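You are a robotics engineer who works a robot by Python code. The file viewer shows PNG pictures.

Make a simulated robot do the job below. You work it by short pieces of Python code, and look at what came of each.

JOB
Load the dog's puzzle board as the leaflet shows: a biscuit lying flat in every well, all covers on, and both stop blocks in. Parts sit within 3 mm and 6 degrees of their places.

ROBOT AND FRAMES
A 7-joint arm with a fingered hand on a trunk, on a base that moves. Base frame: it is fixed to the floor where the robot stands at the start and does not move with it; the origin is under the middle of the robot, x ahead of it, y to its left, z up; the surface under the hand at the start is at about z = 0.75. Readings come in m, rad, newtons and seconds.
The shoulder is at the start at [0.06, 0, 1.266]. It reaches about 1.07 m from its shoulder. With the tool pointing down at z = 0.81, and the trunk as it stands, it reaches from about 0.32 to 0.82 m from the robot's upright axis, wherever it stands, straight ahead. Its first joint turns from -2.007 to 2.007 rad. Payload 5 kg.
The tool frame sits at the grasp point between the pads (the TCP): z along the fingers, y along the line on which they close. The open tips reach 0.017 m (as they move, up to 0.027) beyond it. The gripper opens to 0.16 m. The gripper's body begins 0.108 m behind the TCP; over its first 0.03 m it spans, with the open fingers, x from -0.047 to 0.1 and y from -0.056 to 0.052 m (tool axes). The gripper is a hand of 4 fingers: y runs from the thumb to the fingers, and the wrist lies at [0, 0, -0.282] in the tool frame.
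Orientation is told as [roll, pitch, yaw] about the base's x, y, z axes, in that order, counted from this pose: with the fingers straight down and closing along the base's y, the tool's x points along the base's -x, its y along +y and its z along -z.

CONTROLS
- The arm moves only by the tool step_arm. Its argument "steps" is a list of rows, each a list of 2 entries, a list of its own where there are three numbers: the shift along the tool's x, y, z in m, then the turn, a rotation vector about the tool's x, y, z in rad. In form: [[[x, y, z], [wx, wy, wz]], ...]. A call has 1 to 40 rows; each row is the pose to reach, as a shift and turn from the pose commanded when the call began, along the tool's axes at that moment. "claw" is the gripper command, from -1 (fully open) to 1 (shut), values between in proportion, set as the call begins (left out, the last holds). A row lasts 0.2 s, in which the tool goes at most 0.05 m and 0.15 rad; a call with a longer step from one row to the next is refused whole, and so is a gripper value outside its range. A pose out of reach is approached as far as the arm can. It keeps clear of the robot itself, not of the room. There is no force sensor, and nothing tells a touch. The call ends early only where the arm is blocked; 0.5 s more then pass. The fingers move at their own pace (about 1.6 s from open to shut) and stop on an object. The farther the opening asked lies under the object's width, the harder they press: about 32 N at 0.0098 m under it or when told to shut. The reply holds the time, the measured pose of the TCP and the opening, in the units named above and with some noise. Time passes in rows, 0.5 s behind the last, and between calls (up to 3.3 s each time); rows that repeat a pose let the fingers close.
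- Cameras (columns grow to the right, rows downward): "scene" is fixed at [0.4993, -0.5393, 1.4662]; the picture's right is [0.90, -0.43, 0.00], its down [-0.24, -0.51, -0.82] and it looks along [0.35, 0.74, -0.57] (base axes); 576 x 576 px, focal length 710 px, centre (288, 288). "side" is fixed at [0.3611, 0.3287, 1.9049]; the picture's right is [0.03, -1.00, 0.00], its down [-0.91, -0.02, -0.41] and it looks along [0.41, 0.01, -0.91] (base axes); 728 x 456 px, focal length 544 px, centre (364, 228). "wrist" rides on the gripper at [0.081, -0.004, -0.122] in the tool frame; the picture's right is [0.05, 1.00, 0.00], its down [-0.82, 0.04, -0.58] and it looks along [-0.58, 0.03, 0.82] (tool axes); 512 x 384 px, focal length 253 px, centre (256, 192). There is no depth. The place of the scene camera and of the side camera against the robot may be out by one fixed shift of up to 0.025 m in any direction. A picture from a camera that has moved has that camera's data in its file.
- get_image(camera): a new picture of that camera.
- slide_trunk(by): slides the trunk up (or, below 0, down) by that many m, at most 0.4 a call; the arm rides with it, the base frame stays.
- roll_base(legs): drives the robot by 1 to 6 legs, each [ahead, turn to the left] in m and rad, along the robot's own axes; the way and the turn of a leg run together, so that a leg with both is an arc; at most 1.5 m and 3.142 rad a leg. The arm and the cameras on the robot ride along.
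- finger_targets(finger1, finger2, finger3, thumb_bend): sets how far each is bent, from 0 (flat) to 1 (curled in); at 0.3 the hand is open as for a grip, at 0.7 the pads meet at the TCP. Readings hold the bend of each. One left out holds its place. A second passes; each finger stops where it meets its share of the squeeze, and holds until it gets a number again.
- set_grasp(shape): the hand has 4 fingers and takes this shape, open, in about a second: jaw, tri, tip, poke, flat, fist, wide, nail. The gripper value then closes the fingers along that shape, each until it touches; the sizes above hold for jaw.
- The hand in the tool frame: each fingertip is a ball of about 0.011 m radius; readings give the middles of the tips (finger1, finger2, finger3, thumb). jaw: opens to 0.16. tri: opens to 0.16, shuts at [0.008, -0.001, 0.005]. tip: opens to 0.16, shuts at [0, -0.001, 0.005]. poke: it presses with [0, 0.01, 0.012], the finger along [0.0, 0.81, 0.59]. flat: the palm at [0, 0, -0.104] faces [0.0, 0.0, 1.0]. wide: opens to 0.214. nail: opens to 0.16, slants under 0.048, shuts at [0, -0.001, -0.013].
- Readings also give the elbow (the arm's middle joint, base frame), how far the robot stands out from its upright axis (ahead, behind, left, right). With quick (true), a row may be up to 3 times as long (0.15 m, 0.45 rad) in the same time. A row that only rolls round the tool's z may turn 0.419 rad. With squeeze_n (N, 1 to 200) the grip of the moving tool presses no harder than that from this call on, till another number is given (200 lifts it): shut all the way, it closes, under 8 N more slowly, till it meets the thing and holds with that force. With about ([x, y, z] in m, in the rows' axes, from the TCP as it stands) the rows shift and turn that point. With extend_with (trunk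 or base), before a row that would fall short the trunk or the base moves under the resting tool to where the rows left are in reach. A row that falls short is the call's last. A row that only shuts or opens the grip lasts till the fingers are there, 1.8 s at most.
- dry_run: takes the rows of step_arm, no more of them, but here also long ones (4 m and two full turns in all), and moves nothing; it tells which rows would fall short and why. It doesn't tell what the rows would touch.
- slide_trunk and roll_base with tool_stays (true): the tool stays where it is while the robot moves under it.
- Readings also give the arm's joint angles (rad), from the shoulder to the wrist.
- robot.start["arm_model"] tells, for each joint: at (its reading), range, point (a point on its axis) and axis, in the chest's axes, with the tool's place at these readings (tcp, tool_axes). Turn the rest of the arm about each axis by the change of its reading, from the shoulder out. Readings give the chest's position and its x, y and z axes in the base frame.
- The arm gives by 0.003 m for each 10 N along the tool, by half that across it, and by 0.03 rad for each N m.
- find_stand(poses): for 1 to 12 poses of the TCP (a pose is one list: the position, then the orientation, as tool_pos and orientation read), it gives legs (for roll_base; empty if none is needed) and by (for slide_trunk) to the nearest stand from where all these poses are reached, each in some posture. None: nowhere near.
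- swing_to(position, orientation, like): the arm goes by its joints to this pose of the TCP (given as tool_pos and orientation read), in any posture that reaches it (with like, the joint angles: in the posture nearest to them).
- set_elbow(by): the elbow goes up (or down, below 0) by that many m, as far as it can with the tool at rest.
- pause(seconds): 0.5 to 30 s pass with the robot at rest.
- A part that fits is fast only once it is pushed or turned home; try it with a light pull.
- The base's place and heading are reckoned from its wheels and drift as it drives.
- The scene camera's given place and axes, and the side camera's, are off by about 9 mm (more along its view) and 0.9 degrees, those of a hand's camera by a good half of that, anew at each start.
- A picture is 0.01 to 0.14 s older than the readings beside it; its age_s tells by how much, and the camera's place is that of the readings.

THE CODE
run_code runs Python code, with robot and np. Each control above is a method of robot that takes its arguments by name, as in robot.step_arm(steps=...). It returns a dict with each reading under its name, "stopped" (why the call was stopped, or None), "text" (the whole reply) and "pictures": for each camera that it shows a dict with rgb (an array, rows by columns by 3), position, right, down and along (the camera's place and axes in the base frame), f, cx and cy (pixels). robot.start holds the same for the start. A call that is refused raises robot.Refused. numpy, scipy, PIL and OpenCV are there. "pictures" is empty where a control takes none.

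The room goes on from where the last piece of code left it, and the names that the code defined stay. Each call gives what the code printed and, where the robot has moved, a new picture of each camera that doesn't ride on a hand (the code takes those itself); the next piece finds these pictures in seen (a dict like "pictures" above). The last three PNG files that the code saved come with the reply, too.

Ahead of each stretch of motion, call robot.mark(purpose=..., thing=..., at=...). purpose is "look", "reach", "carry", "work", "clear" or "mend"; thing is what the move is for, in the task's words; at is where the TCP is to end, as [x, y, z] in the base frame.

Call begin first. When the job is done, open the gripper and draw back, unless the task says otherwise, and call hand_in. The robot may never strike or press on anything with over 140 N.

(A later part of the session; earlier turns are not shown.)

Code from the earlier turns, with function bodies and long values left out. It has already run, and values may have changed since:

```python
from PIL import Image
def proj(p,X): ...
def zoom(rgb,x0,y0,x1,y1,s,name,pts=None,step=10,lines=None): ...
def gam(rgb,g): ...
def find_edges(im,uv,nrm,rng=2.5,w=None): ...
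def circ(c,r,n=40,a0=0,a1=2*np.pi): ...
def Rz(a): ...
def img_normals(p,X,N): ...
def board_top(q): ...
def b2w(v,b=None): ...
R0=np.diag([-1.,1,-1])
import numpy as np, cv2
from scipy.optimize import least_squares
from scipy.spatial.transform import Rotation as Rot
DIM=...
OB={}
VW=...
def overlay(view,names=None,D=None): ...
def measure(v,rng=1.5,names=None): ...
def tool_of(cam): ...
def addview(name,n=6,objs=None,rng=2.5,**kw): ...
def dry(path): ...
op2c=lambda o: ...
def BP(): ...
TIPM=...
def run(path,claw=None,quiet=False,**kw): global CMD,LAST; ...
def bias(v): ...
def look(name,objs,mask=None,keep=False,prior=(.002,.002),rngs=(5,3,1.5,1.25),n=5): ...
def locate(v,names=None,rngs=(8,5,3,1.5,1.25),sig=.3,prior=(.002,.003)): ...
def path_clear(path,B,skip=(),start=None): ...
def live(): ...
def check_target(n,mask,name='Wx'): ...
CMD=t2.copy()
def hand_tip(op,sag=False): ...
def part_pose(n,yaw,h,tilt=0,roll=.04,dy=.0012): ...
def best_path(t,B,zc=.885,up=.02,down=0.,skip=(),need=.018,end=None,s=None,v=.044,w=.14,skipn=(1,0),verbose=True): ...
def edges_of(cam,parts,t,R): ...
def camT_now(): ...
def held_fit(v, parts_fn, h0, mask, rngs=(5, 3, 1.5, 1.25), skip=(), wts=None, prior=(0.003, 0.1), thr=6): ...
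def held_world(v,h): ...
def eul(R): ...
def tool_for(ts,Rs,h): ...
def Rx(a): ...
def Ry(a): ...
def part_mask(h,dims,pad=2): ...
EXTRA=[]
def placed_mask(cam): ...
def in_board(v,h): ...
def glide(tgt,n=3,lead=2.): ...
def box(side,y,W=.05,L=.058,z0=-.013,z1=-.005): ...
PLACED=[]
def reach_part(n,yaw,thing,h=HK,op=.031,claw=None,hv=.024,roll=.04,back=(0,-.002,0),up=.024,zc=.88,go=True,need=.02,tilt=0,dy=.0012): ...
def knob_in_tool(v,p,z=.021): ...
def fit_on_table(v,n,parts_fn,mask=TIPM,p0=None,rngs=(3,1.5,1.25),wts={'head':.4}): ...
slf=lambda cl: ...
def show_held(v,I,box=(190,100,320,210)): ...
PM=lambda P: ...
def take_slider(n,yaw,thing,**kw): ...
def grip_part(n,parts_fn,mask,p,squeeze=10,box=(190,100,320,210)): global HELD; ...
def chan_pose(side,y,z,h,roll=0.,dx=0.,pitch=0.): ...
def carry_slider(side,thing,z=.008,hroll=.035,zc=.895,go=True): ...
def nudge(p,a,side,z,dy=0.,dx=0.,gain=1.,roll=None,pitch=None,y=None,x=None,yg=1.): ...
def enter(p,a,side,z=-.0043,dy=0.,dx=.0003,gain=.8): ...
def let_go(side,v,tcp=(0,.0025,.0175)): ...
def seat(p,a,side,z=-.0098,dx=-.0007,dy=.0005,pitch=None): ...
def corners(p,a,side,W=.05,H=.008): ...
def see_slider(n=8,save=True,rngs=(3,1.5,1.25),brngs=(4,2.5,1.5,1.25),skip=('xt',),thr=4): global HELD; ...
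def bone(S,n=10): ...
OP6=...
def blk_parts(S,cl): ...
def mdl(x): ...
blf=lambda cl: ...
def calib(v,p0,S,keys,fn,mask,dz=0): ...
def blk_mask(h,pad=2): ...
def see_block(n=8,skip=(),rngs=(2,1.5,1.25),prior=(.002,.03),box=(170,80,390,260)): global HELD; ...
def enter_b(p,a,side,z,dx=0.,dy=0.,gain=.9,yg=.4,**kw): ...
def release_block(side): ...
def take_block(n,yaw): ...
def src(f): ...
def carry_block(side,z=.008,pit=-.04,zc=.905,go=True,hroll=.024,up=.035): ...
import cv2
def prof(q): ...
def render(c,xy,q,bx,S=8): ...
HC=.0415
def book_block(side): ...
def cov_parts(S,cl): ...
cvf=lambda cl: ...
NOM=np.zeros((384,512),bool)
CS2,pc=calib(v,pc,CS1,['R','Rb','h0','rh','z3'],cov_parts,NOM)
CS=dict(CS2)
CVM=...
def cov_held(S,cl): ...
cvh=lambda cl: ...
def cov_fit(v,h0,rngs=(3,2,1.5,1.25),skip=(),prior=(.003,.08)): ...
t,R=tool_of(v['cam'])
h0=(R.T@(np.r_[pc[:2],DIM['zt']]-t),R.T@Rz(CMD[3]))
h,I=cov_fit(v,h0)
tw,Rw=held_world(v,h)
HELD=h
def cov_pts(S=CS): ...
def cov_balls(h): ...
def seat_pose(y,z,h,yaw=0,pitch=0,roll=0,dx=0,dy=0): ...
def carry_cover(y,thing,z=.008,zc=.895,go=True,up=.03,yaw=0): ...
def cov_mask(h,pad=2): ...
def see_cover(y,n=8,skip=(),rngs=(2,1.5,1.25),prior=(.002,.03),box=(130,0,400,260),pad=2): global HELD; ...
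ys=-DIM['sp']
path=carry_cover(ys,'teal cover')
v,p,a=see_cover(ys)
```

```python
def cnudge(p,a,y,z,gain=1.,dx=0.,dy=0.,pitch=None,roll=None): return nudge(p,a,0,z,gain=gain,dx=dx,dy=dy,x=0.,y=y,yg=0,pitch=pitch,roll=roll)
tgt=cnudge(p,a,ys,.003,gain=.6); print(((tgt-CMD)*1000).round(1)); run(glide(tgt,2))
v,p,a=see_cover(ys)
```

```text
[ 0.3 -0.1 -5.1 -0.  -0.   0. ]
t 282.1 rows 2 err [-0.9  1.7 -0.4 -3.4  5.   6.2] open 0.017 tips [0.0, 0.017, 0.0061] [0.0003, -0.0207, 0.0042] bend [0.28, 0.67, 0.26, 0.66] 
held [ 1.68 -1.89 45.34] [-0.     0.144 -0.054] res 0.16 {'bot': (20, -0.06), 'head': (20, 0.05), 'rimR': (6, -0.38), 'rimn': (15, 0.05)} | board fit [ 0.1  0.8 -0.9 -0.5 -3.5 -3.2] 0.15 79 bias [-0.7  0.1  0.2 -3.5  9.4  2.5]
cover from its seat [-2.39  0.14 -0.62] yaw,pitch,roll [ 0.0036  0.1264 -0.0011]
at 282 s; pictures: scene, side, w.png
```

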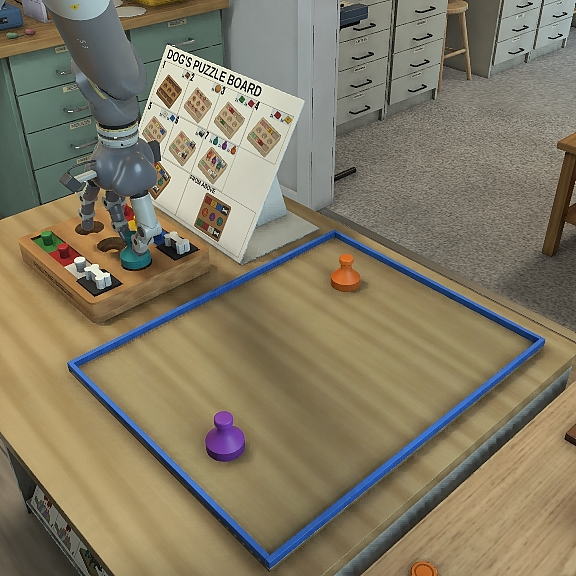

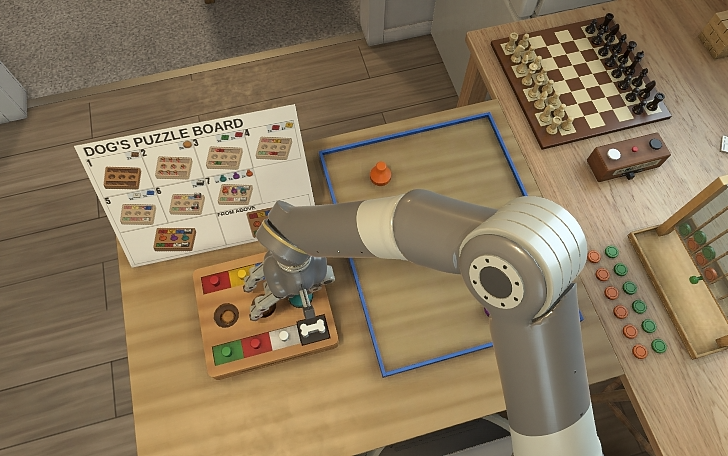

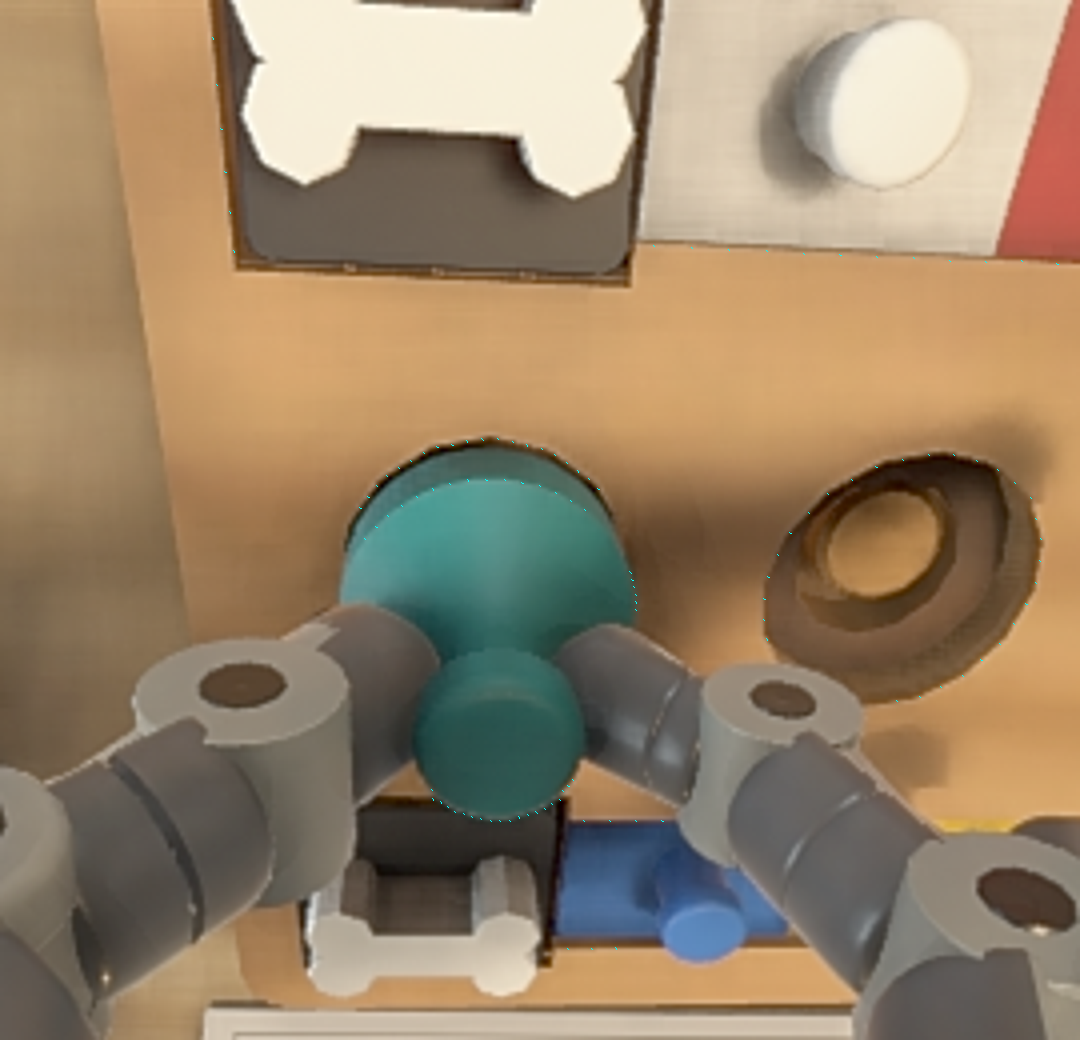

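```python
HREF=h  # fit made on the table right after closing
print(HREF[0]*1000,eul(R0@HREF[1]))
def cov_fit2(v,h0,href,rngs=(2,1.5,1.25),skip=(),sz=.0002):
    c=camT_now(); nk=np.array([0,0,.036]); n0=h0[0]+h0[1]@nk; nr=href[0]+href[1]@nk; x=np.zeros(5)
    def pose(x):
        R=Rot.from_rotvec([x[3],x[4],0]).as_matrix()@h0[1]; return n0+x[:3]-R@nk,R
    parts={k:p for k,p in cvh(h0[1].T@(c['position']-h0[0])).items() if k not in skip}
    for rng in rngs:
        uv,n,lab=edges_of(c,parts,*pose(x)); e,m=find_edges(v['im'],uv,n,rng)
        ok=(m>3.5)&~CVM[e[:,1].astype(int),e[:,0].astype(int)]&~CVM[uv[:,1].astype(int),uv[:,0].astype(int)]
        def f(y):
            r_=((edges_of(c,parts,*pose(y))[0]-e)*n).sum(1)[ok]
            return np.r_[np.sign(r_)*.25*np.sqrt(np.log1p((r_/.25)**2)),(n0+y[:3]-nr)/[.001,.001,sz]*.25,y[3:]/.1*.25]
        s=least_squares(f,x,x_scale=1e-3); x=s.x
    r_=((edges_of(c,parts,*pose(x))[0]-e)*n).sum(1)[ok]
    return pose(x),dict(res=np.median(np.abs(r_)),e=e[ok],by={k:(int((lab[ok]==k).sum()),round(float(np.median(r_[lab[ok]==k])),2)) for k in np.unique(lab[ok])})
def see_cover(y,n=8,skip=('bot',),rngs=(2,1.5,1.25),box=(130,0,400,260),pad=1,sz=.0002):
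    global HELD
    v=addview('H',n=n,objs=['board'],sr=.004,sp=.001); VW.pop('H')
    h,I=cov_fit2(v,HELD,HREF,rngs=rngs,skip=skip,sz=sz); HELD=h
    v['mask']=CVM|cov_mask(h,pad)|placed_mask(v['cam']); d,e,k=locate(v,rngs=(4,2.5,1.5,1.25),prior=(.003,.004))
    p,a=in_board(v,h)
    print('held',(h[0]*1000).round(2),eul(R0@h[1]).round(3),'res',round(I['res'],2),{str(k):x for k,x in I['by'].items()},'| board fit',(d*1000).round(1),round(e,2),k,'bias',(bias(v)*1000).round(1))
    print('cover from its seat',((p-[0,y,0])*1000).round(2),'yaw,pitch,roll',a.round(4))
    M=measure(v,1.25); zoom(gam(v['rgb'],.7),*box,4,'w.png',step=0,lines=[[q,q+.3] for q in np.vstack([I['e'],M['board'][1]])])
    return v,p,a
HELD=HREF
v,p,a=see_cover(ys); v,p,a=see_cover(ys)
zoom(gam(v['rgb'],.7),205,98,300,170,12,'z.png',step=0)
```

```text
[-0.1849308  -1.97355417 41.66654446] [ 3.46944695e-18  7.99143537e-03 -4.97747739e-02]
held [ 0.25 -1.79 41.66] [ 0.     0.03  -0.048] res 0.11 {'head': (19, 0.02), 'rimR': (5, 0.04), 'rimn': (14, -0.02)} | board fit [ 0.5  0.9 -1.1 -0.8 -3.1 -1. ] 0.18 87 bias [-0.4  0.3 -0.  -1.3  9.   2.4]
cover from its seat [-0.7   0.16  2.89] yaw,pitch,roll [-0.0001  0.0128  0.0046]
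held [ 0.24 -1.79 41.66] [ 0.     0.03  -0.048] res 0.11 {'head': (19, 0.02), 'rimR': (5, 0.04), 'rimn': (14, -0.02)} | board fit [ 0.5  0.9 -1.1 -0.8 -3.1 -1. ] 0.18 87 bias [-0.4  0.3 -0.  -1.3  9.   2.4]
cover from its seat [-0.68  0.16  2.89] yaw,pitch,roll [-0.0001  0.0125  0.0045]
at 282 s; pictures: w.png, z.png
```

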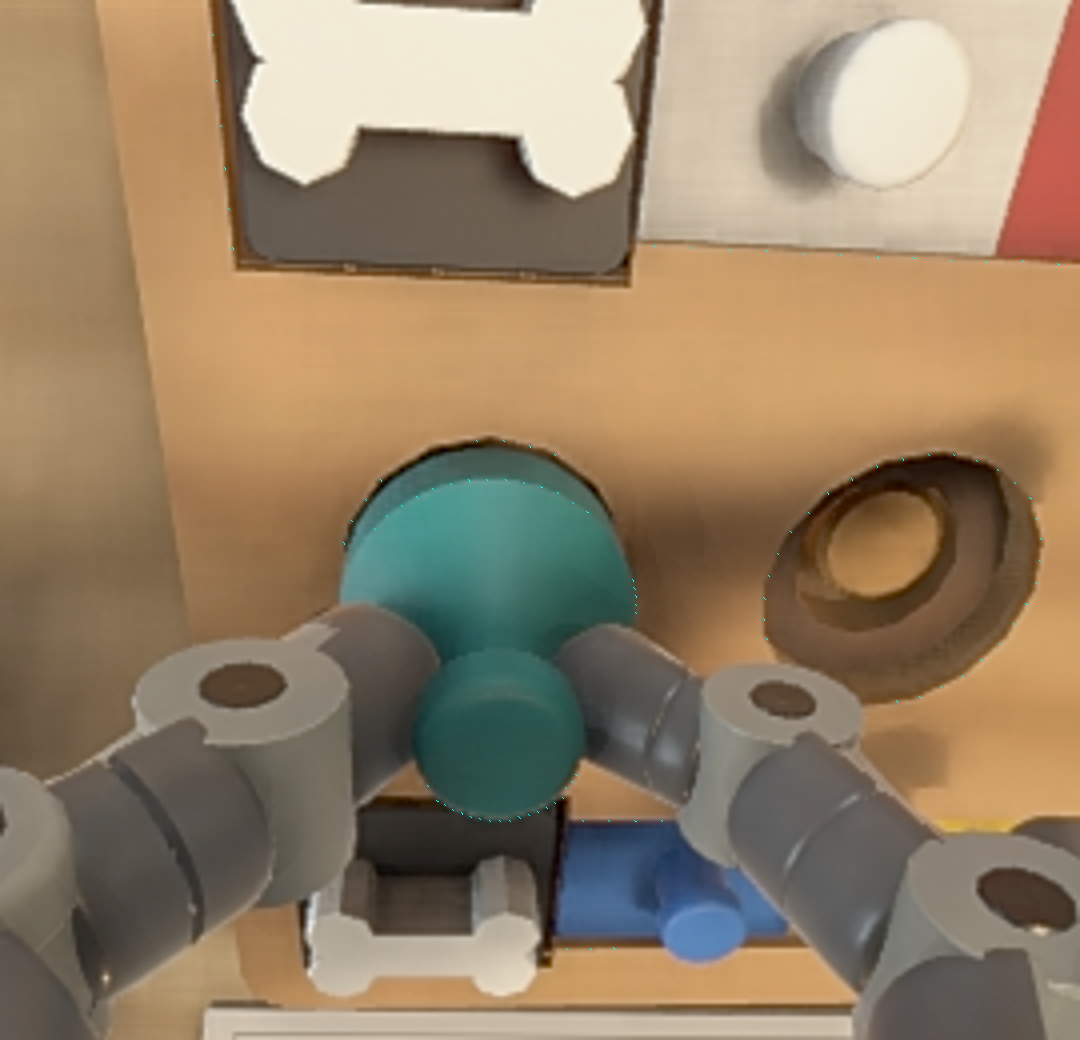

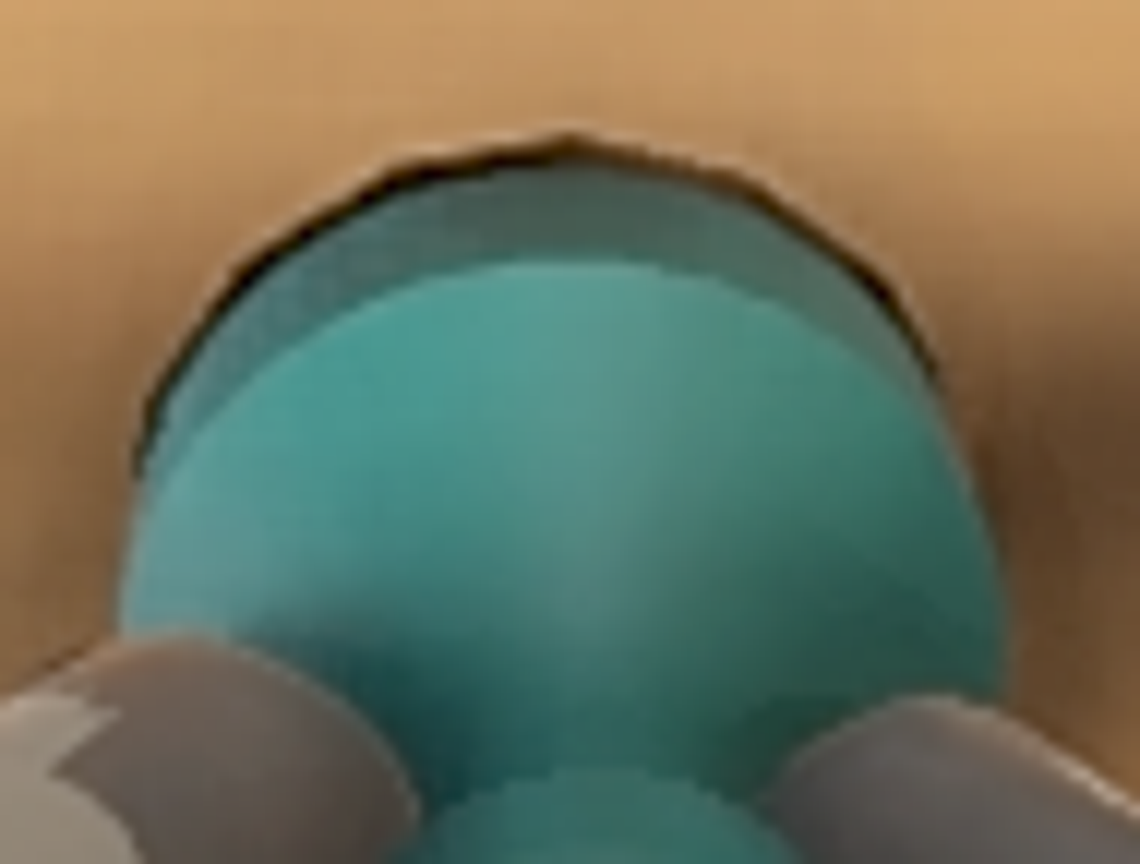

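```python
def enter_c(p,a,y,z,gain=.9,**kw):
    tgt=cnudge(p,a,y,z,gain=gain,**kw); print(((tgt-CMD)*1000).round(1))
    path=CMD+(tgt-CMD)*np.array([.15,.4,.72,1])[:,None]; path[:,:2]=tgt[:2]; path[:,3:]=tgt[3:]
    return run(path)
enter_c(p,a,ys,-.0025)
v,p,a=see_cover(ys); zoom(gam(v['rgb'],.7),205,98,300,170,12,'z.png',step=0)
```

```text
[ 0.6  0.  -5.4  0.  -0.   0. ]
t 283.3 rows 4 err [-0.7  1.4 -1.2 -3.4  5.   6.2] open 0.017 tips [0.0, 0.017, 0.0061] [0.0003, -0.0207, 0.0042] bend [0.28, 0.67, 0.26, 0.66] 
held [ 0.23 -1.66 41.66] [ 0.     0.029 -0.04 ] res 0.08 {'head': (18, 0.03), 'rimR': (5, 0.02), 'rimn': (15, -0.02)} | board fit [ 1.  -1.   1.2 -2.8 -2.1 -1.2] 0.2 85 bias [ 0.4  0.5 -0.4 -2.2  7.7  1.3]
cover from its seat [ 0.75  0.04 -2.85] yaw,pitch,roll [-0.0009  0.0129  0.011 ]
at 283 s; pictures: scene, side, w.png, z.png
```

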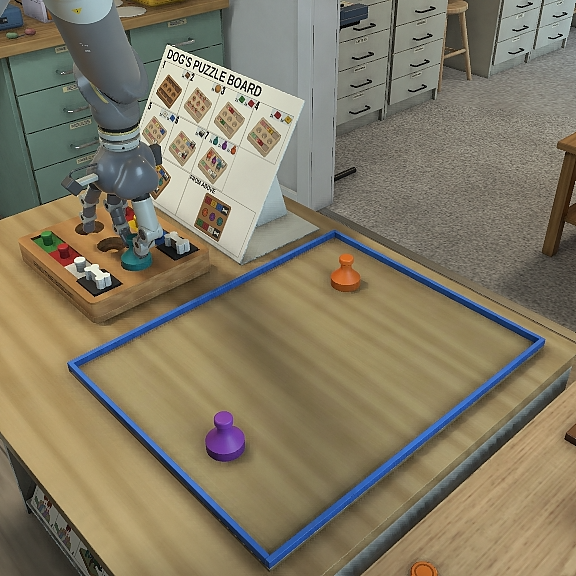

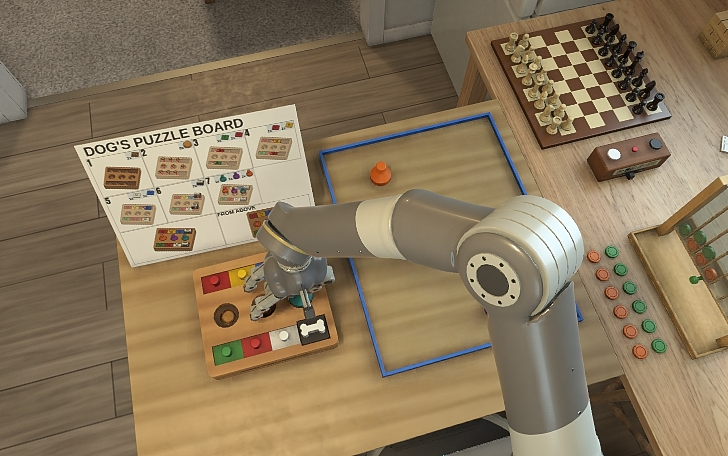

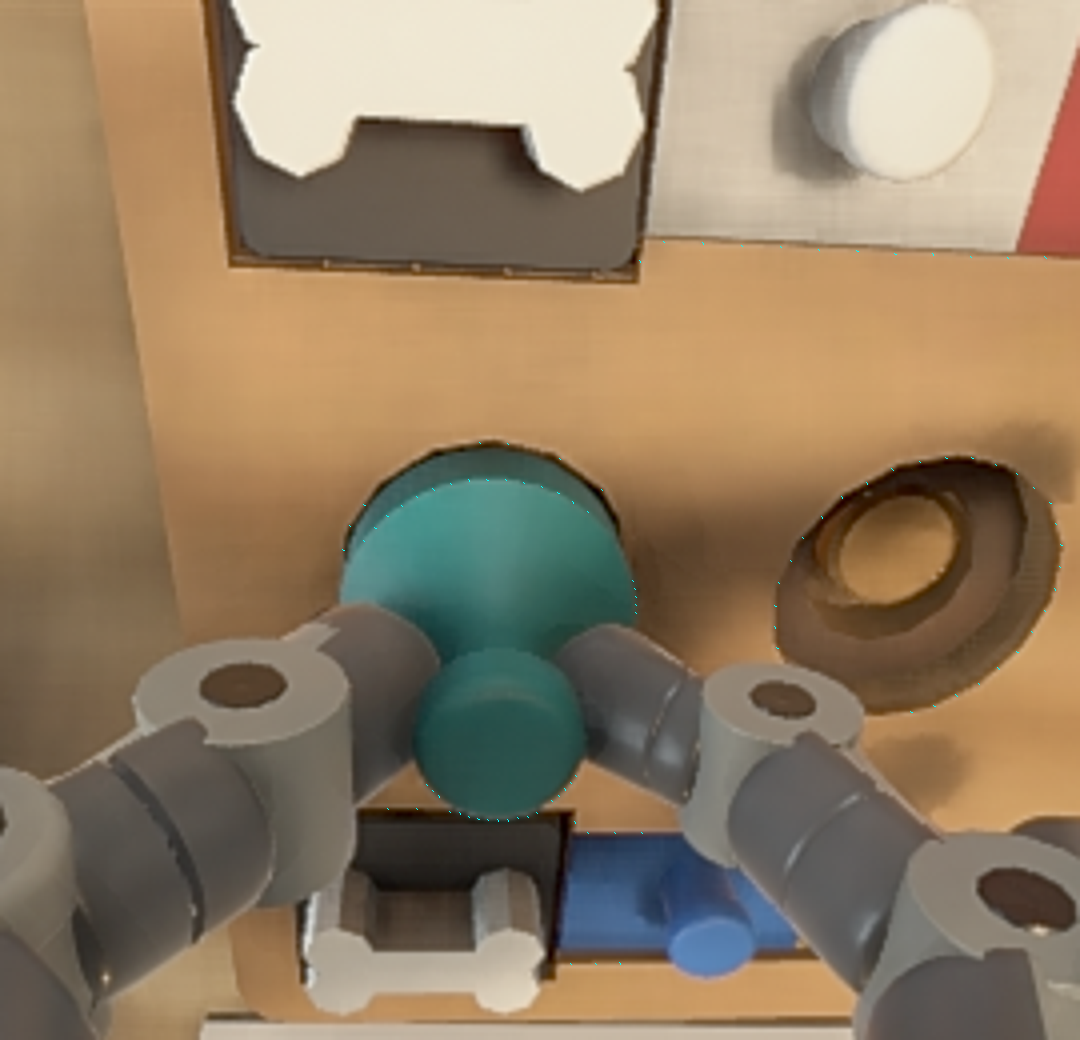

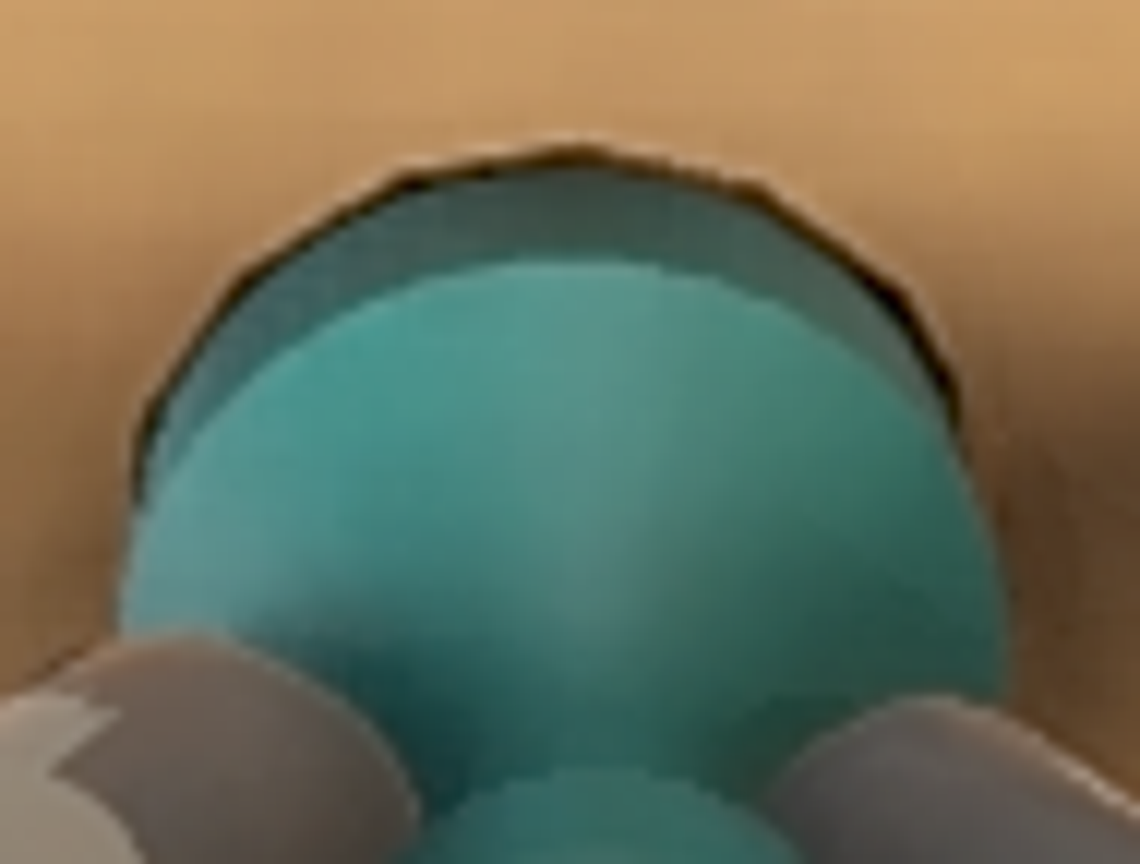

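```python
rows=[cnudge(p,a,ys,z,gain=.8) for z in(-.0035,-.005,-.007,-.009)]
print(((np.array(rows)-CMD)*1000).round(1)); run(rows)
v,p,a=see_cover(ys); zoom(gam(v['rgb'],.7),205,98,300,170,12,'z.png',step=0)
```

```text
[[-0.6 -0.2 -0.6  0.  -0.   0. ]
 [-0.6 -0.2 -2.1  0.  -0.   0. ]
 [-0.6 -0.2 -4.1  0.  -0.   0. ]
 [-0.6 -0.2 -6.1  0.  -0.   0. ]]
t 284.5 rows 4 err [ 0.4  1.7 -2.6 -2.4  2.   5.2] open 0.017 tips [0.0, 0.017, 0.0061] [0.0003, -0.0207, 0.0042] bend [0.28, 0.67, 0.26, 0.66] 
held [-0.24 -1.85 41.67] [ 0.     0.004 -0.05 ] res 0.06 {'head': (19, -0.01), 'rimR': (5, 0.02), 'rimn': (16, 0.0)} | board fit [ 0.7 -0.1  1.1 -2.3 -1.8 -1.9] 0.13 77 bias [ 0.3 -0.1 -0.6 -4.4  5.   1.4]
cover from its seat [ 0.19 -0.76 -9.27] yaw,pitch,roll [-0.0045 -0.0085  0.0012]
at 284 s; pictures: scene, side, w.png, z.png
```

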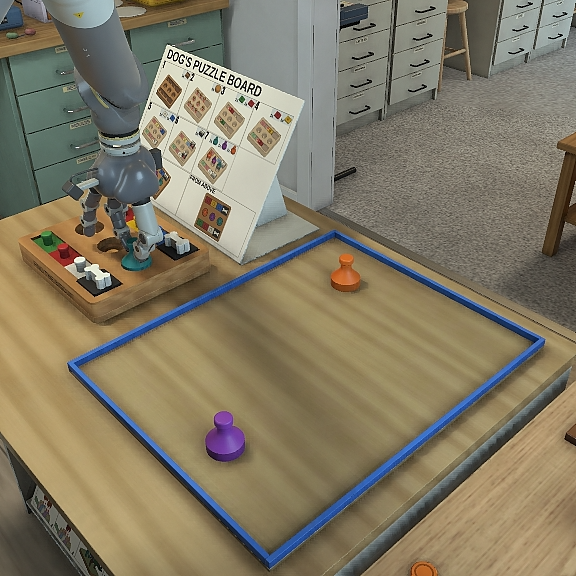

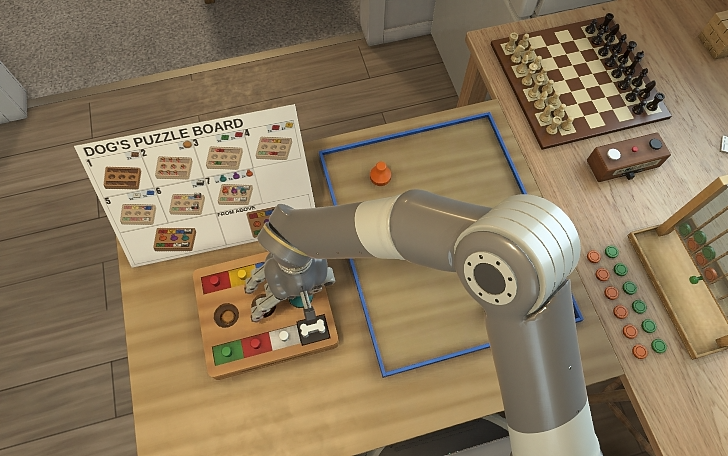

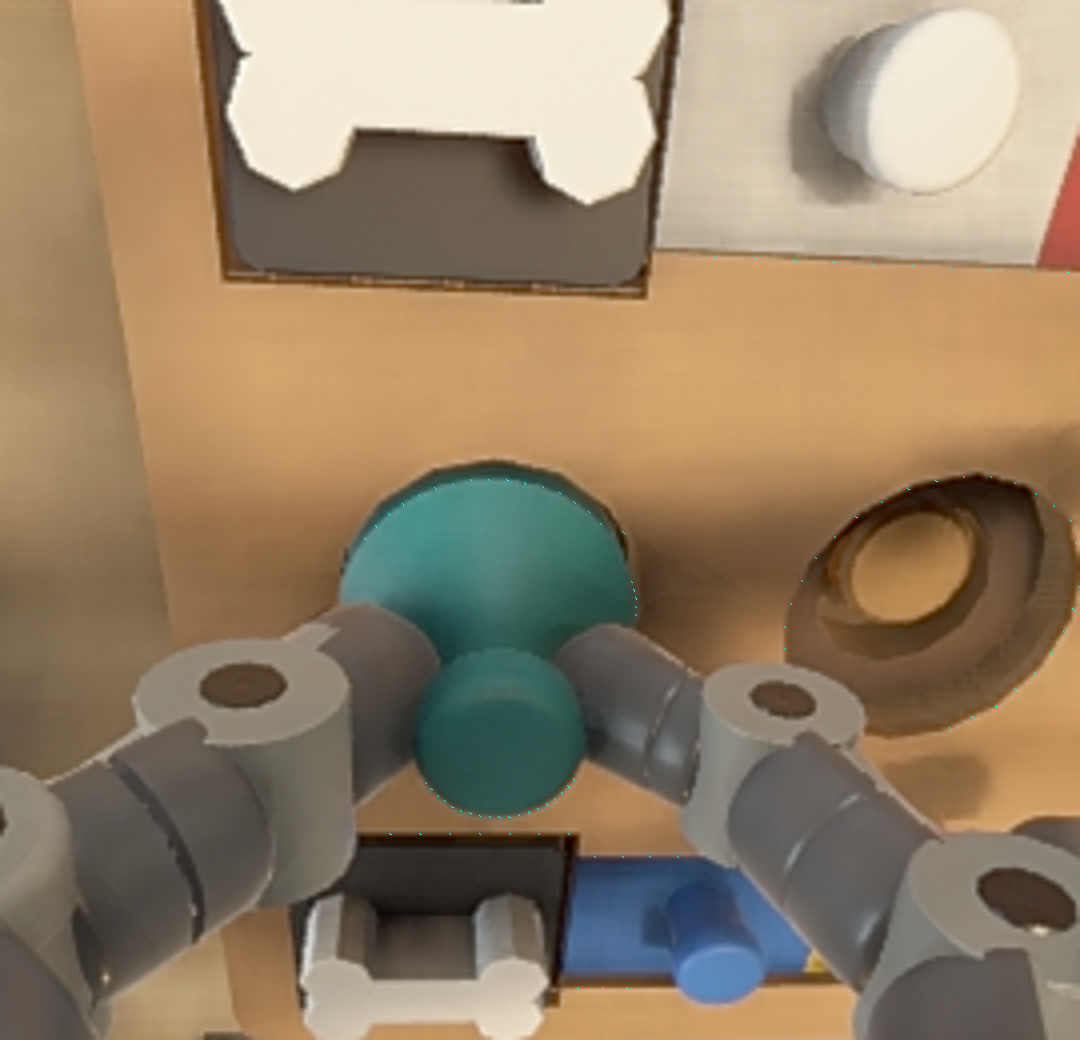

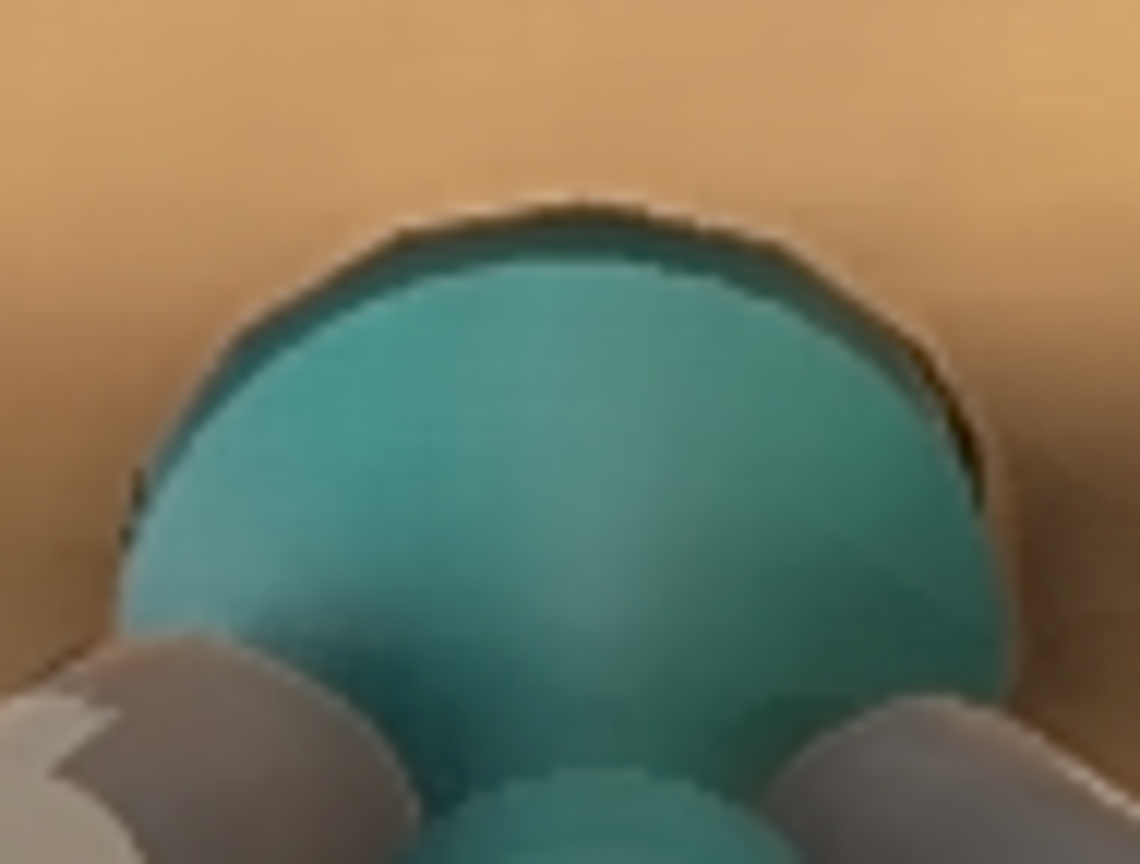

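```python
robot.mark(purpose='work',thing='teal cover',at=(CMD[:3]-[0,0,.0057]).round(4).tolist())
rows=[cnudge(p,a,ys,z,gain=.8) for z in(-.011,-.013,-.015,-.0165)]
print(((np.array(rows)-CMD)*1000).round(1)); run(rows)
v,p,a=see_cover(ys,skip=('bot',),rngs=(1.25,1.25)); zoom(gam(v['rgb'],.7),205,98,300,170,12,'z.png',step=0)
```

```text
[[-0.3  0.5 -1.7  0.  -0.   0. ]
 [-0.3  0.5 -3.7  0.  -0.   0. ]
 [-0.3  0.5 -5.7  0.  -0.   0. ]
 [-0.3  0.5 -7.2  0.  -0.   0. ]]
t 285.3 rows 4 err [-1.3  0.9  1.7 -3.4  6.   5.2] open 0.0171 tips [0.0, 0.017, 0.0061] [-0.0006, -0.0196, 0.0033] bend [0.28, 0.67, 0.26, 0.66] 
held [-1.000e-02 -1.840e+00  4.164e+01] [ 0.     0.013 -0.051] res 0.07 {'head': (19, -0.0), 'rimR': (5, -0.07), 'rimn': (9, -0.0)} | board fit [ 1.  -0.6  1.7 -1.4 -0.5 -1.9] 0.12 74 bias [ 0.1  0.4  3.1 -3.6  7.9  2.5]
cover from its seat [ -0.13   0.46 -12.74] yaw,pitch,roll [-0.0032 -0.0027  0.0011]
at 285 s; pictures: scene, side, w.png, z.png
```

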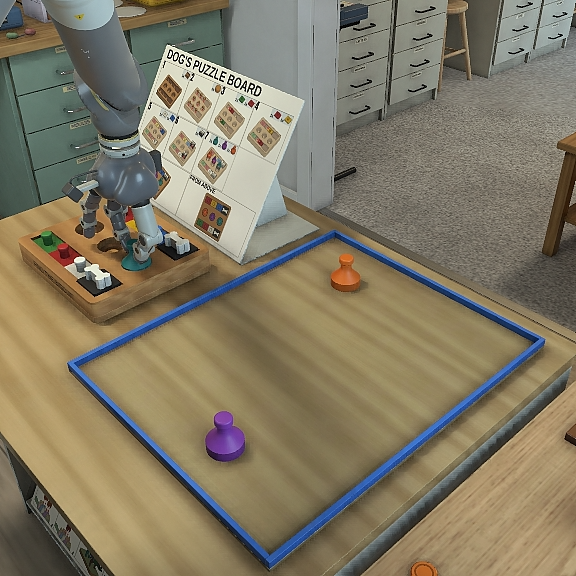

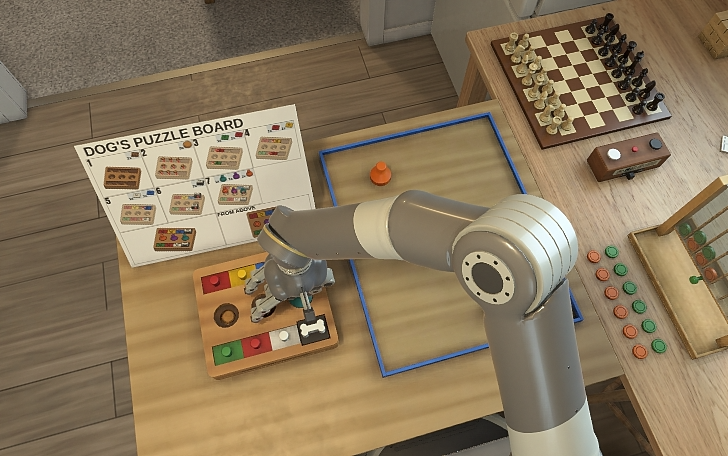

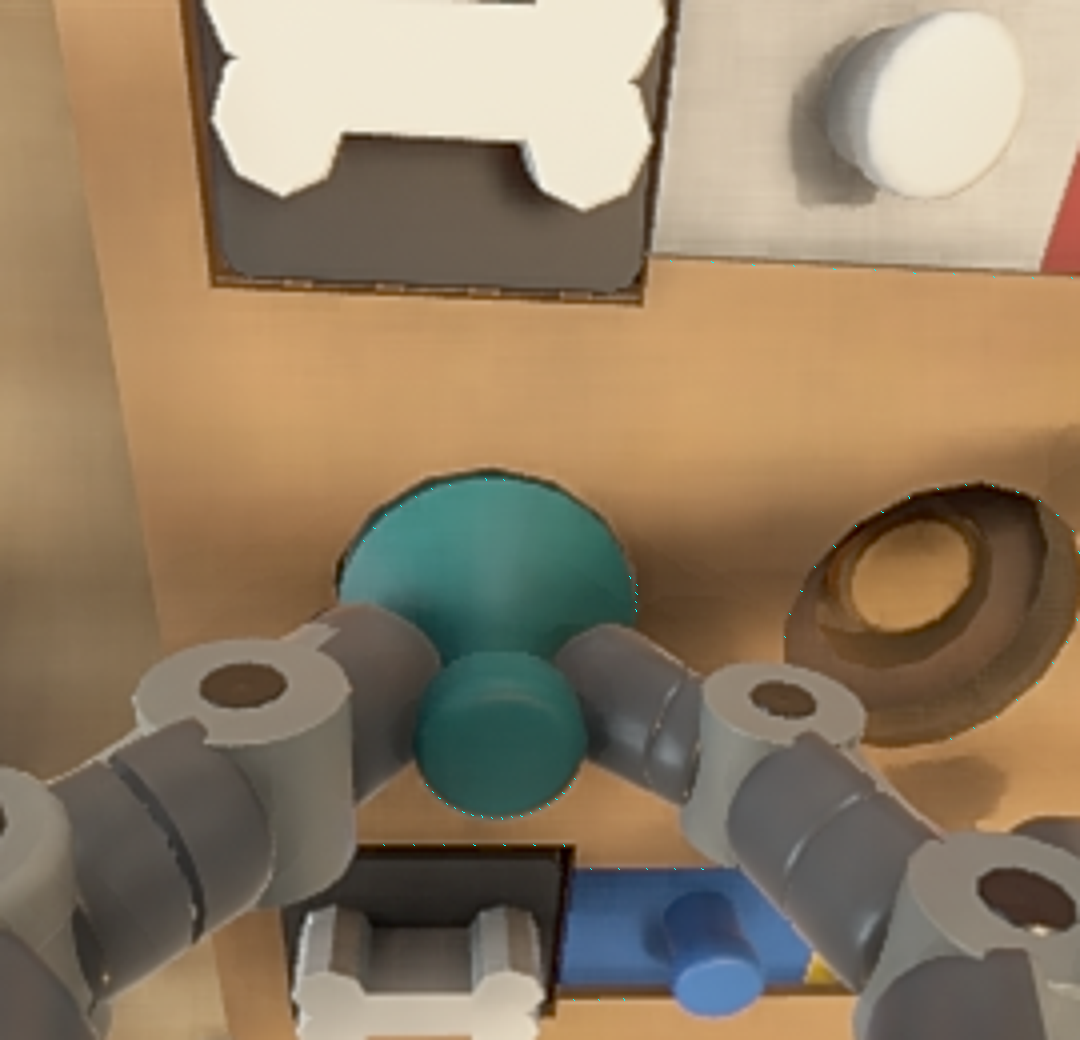

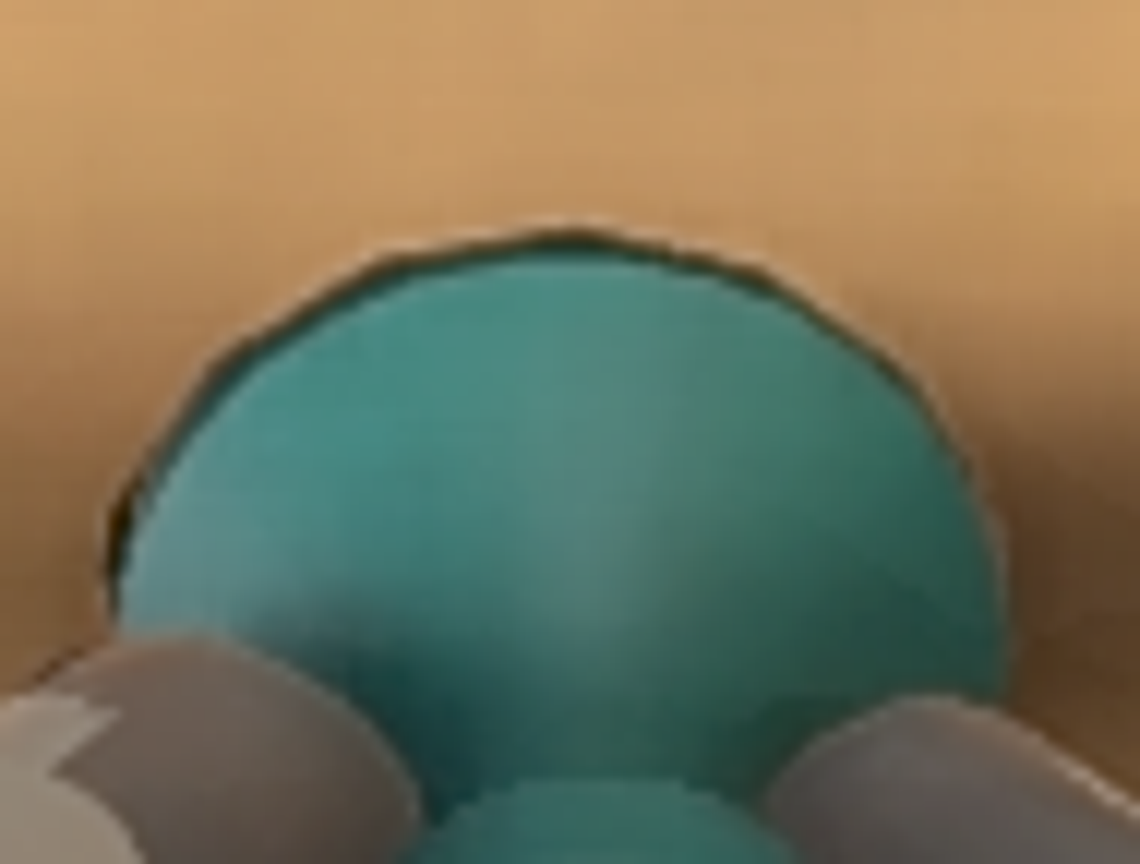

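```python
c=v['cam']
L=[]
for z,r_ in((0,.0256),(-.013,.0256),(-.015,.0256)):
    X=b2w(circ([0,0,z],r_,48)[0],BP()); L.append(proj(c,X))
im0=zoom(gam(v['rgb'],.7),315,110,410,195,11,None,step=0)
ims=[im0]+[zoom(gam(v['rgb'],.7),315,110,410,195,11,None,step=0,lines=[[q,q+.2] for q in l]) for l in L[1:]]
W_=Image.new('RGB',(1045*2,935)); W_.paste(ims[1],(0,0)); W_.paste(ims[2],(1045,0)); W_.save('a.png')
for z in(-.011,-.012,-.013,-.014,-.015,-.016):
    X,N=circ([0,0,z],.0256,24,-.2,1.9); X=b2w(X,BP()); N=N@Rz(BP()[3]).T; uv,nn=img_normals(c,X,N); e,m=find_edges(v['im'],uv,nn,2.5); k=m>2
    print(z,k.sum(),np.median(((e-uv)*nn).sum(1)[k]).round(2))
```

```text
-0.011 17 -1.49
-0.012 19 -0.69
-0.013 19 0.06
-0.014 19 0.87
-0.015 23 1.62
-0.016 12 -0.26
at 285 s; pictures: none, as the robot has not moved
```

```python
def book_cover(y):
    EXTRA.append(np.vstack([circ([0,y,z],r,16)[0] for r,z in((.0235,.0007),(.012,.04))]))
    PLACED.append(b2w(np.vstack([circ([0,y,z],r,16)[0] for r,z in((.0245,.001),(.02,.006),(.016,.011),(.012,.016),(.009,.02),(.009,.025),(.012,.031),(.012,.0355),(.012,.04),(.006,.04))]),BP()))
def release_cover(y,thing,lift=.0035):
    robot.mark(purpose='clear',thing=thing,at=(CMD[:3]+[0,0,.04]).round(4).tolist())
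    t1=CMD.copy(); t1[2]+=lift*.6; t2=CMD.copy(); t2[2]+=lift
    run([t1,t2],claw=op2c(.044)); book_cover(y)
release_cover(ys,'teal cover')
def to_cover(n,yaw,**kw):
    g,path=reach_part(n,yaw,n+' cover',h=HC,op=.044,hv=.03,roll=.047,back=(0,0,0),dy=.0003,**kw)
    v,p1=check_target(n,OP6|TIPM); knob_in_tool(v,p1,.036)
    zoom(v['rgb'],0,0,512,384,2,'f.png',step=0,lines=[[p,p+.3] for p in overlay(v,live())]); return v,p1
v,p1=to_cover('purple',.29,up=.044,zc=.90)
```

```text
t 286.2 rows 2 err [-1.1  2.8  0.6 -1.4  0.  -2.8] open 0.03 tips [0.0001, 0.0248, 0.0065] [0.0002, -0.027, 0.0039] bend [0.23, 0.63, 0.22, 0.63] 
bow 0 skew 0 clear 0.0207 placed rows 13
whole way (0.0077, 'placed', 0) every row is in reach
t 289.5 rows 13 err [-0.1 -0.6 -1.7 -1.   2.   5. ] open 0.0444 tips [0.0004, 0.0321, 0.0065] [-0.0003, -0.0339, 0.004] bend [0.02, 0.59, 0.02, 0.59] 
Wx fit [-0.2  0.4  0.2  0.6 -0.  -2.3] 0.21 73 bias [-0.1 -0.7 -0.8 -0.1  2.   2.7]
purple seen off by [0.1 0.1 0.1] (np.float64(0.07563799313547188), 23)
knob in tool [-0.4 -1.3 34.7] h 70.7
at 289 s; pictures: scene, side, f.png
```

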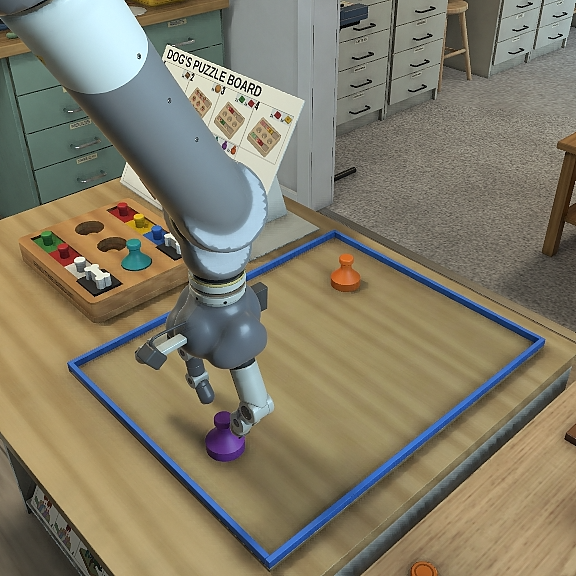

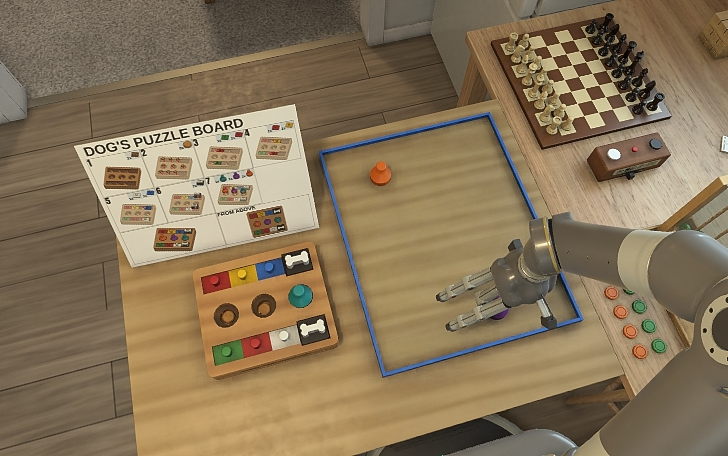

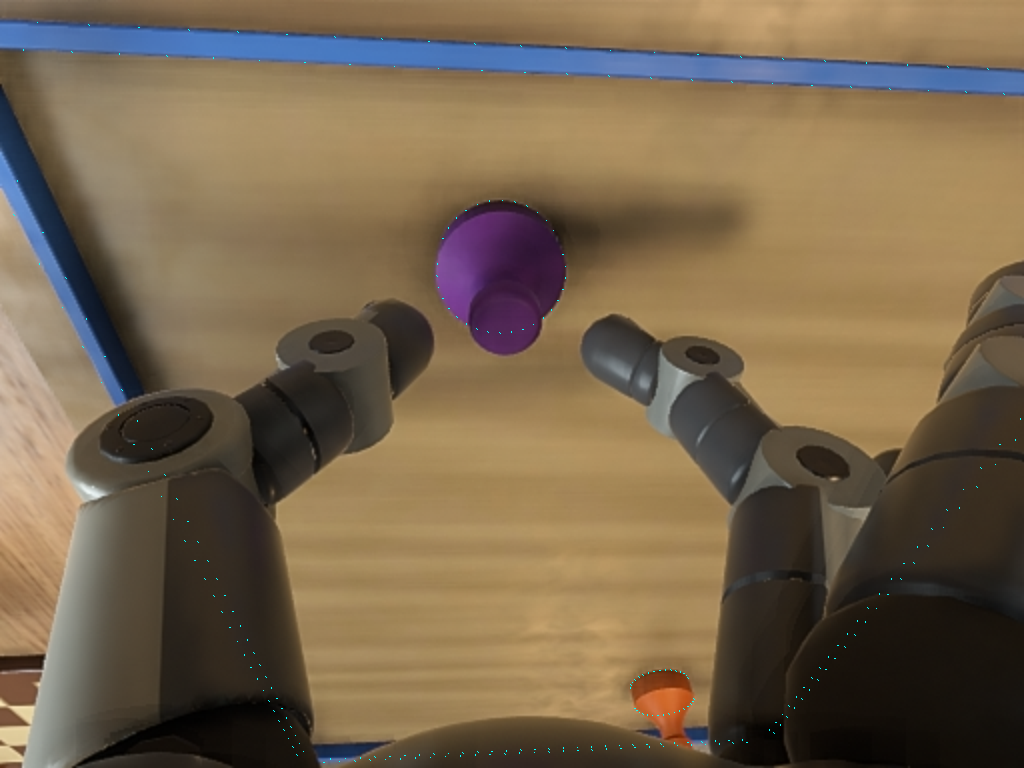

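```python
def take_cover(n,v,p1,yaw):
    global HELD,HREF
    OB[n]['p']=np.r_[p1[:2],0]; g=part_pose(n,yaw,HC,roll=.047,dy=.0003); bz=bias(v); tgt=g.copy(); tgt[:3]-=bz[:3]*.6
    run(glide(tgt,4))
    v=look('Wx',[o for o in live() if o!=n],OP6|TIPM,n=8); pc=fit_on_table(v,n,cvf,mask=NOM,wts={}); k=knob_in_tool(v,pc,.036)
    assert abs(k[0])<.0018 and abs(k[1])<.003 and abs(k[2]-.0055)<.0015
    run([CMD,CMD],claw=1,squeeze_n=10)
    v=look('Wx',[o for o in live() if o!=n],OP6|TIPM|CVM,n=8)
    t,R=tool_of(v['cam']); h0=(np.array([k[0],-.0019,t[2]-DIM['zt']]),R.T@Rz(CMD[3]))
    h,I=cov_fit(v,h0); tw,Rw=held_world(v,h)
    print((h[0]*1000).round(2),eul(R0@h[1]).round(3),'moved',((tw-np.r_[pc[:2],DIM['zt']])*1000).round(2),eul(Rw).round(3),I['res'],I['by'])
    show_held(v,I,(200,100,310,215)); HELD=HREF=h; OB[n]['gone']=True; return v
v=take_cover('purple',v,p1,.29)
```

```text
t 290.5 rows 4 err [-0.8  1.  -1.8 -3.   3.   4. ] open 0.0444 tips [0.0004, 0.0321, 0.0065] [-0.0003, -0.0339, 0.004] bend [0.02, 0.59, 0.02, 0.59] 
Wx fit [-0.6 -0.   1.5 -0.3  0.3  0.5] 0.32 48 bias [-0.2 -0.  -1.  -0.5  1.9  1.8]
purple off by [ 0.2  0.  -0.2] res 0.1 68
knob in tool [-0.2 -1.   4.9] h 40.9
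t 292.6 rows 2 err [ 0.   0.6 -0.1 -1.   2.   1. ] open 0.0169 tips [0.0002, 0.018, 0.0058] [-0.0005, -0.02, 0.0045] bend [0.14, 0.66, 0.12, 0.66] 
Wx fit [-0.4 -0.4  1.  -0.3  0.4  0.4] 0.29 38 bias [ 0.1  0.2 -0.3 -0.9  2.7 -0.6]
[ 0.33 -1.52 41.22] [ 0.     0.005 -0.049] moved [-0.45  1.17  0.39] [ 0.289  0.002 -0.003] 0.07362217860429625 {np.str_('bot'): (20, 0.0), np.str_('head'): (19, 0.02), np.str_('rimR'): (5, -0.02), np.str_('rimn'): (15, 0.0)}
at 293 s; pictures: scene, side, w.png
```

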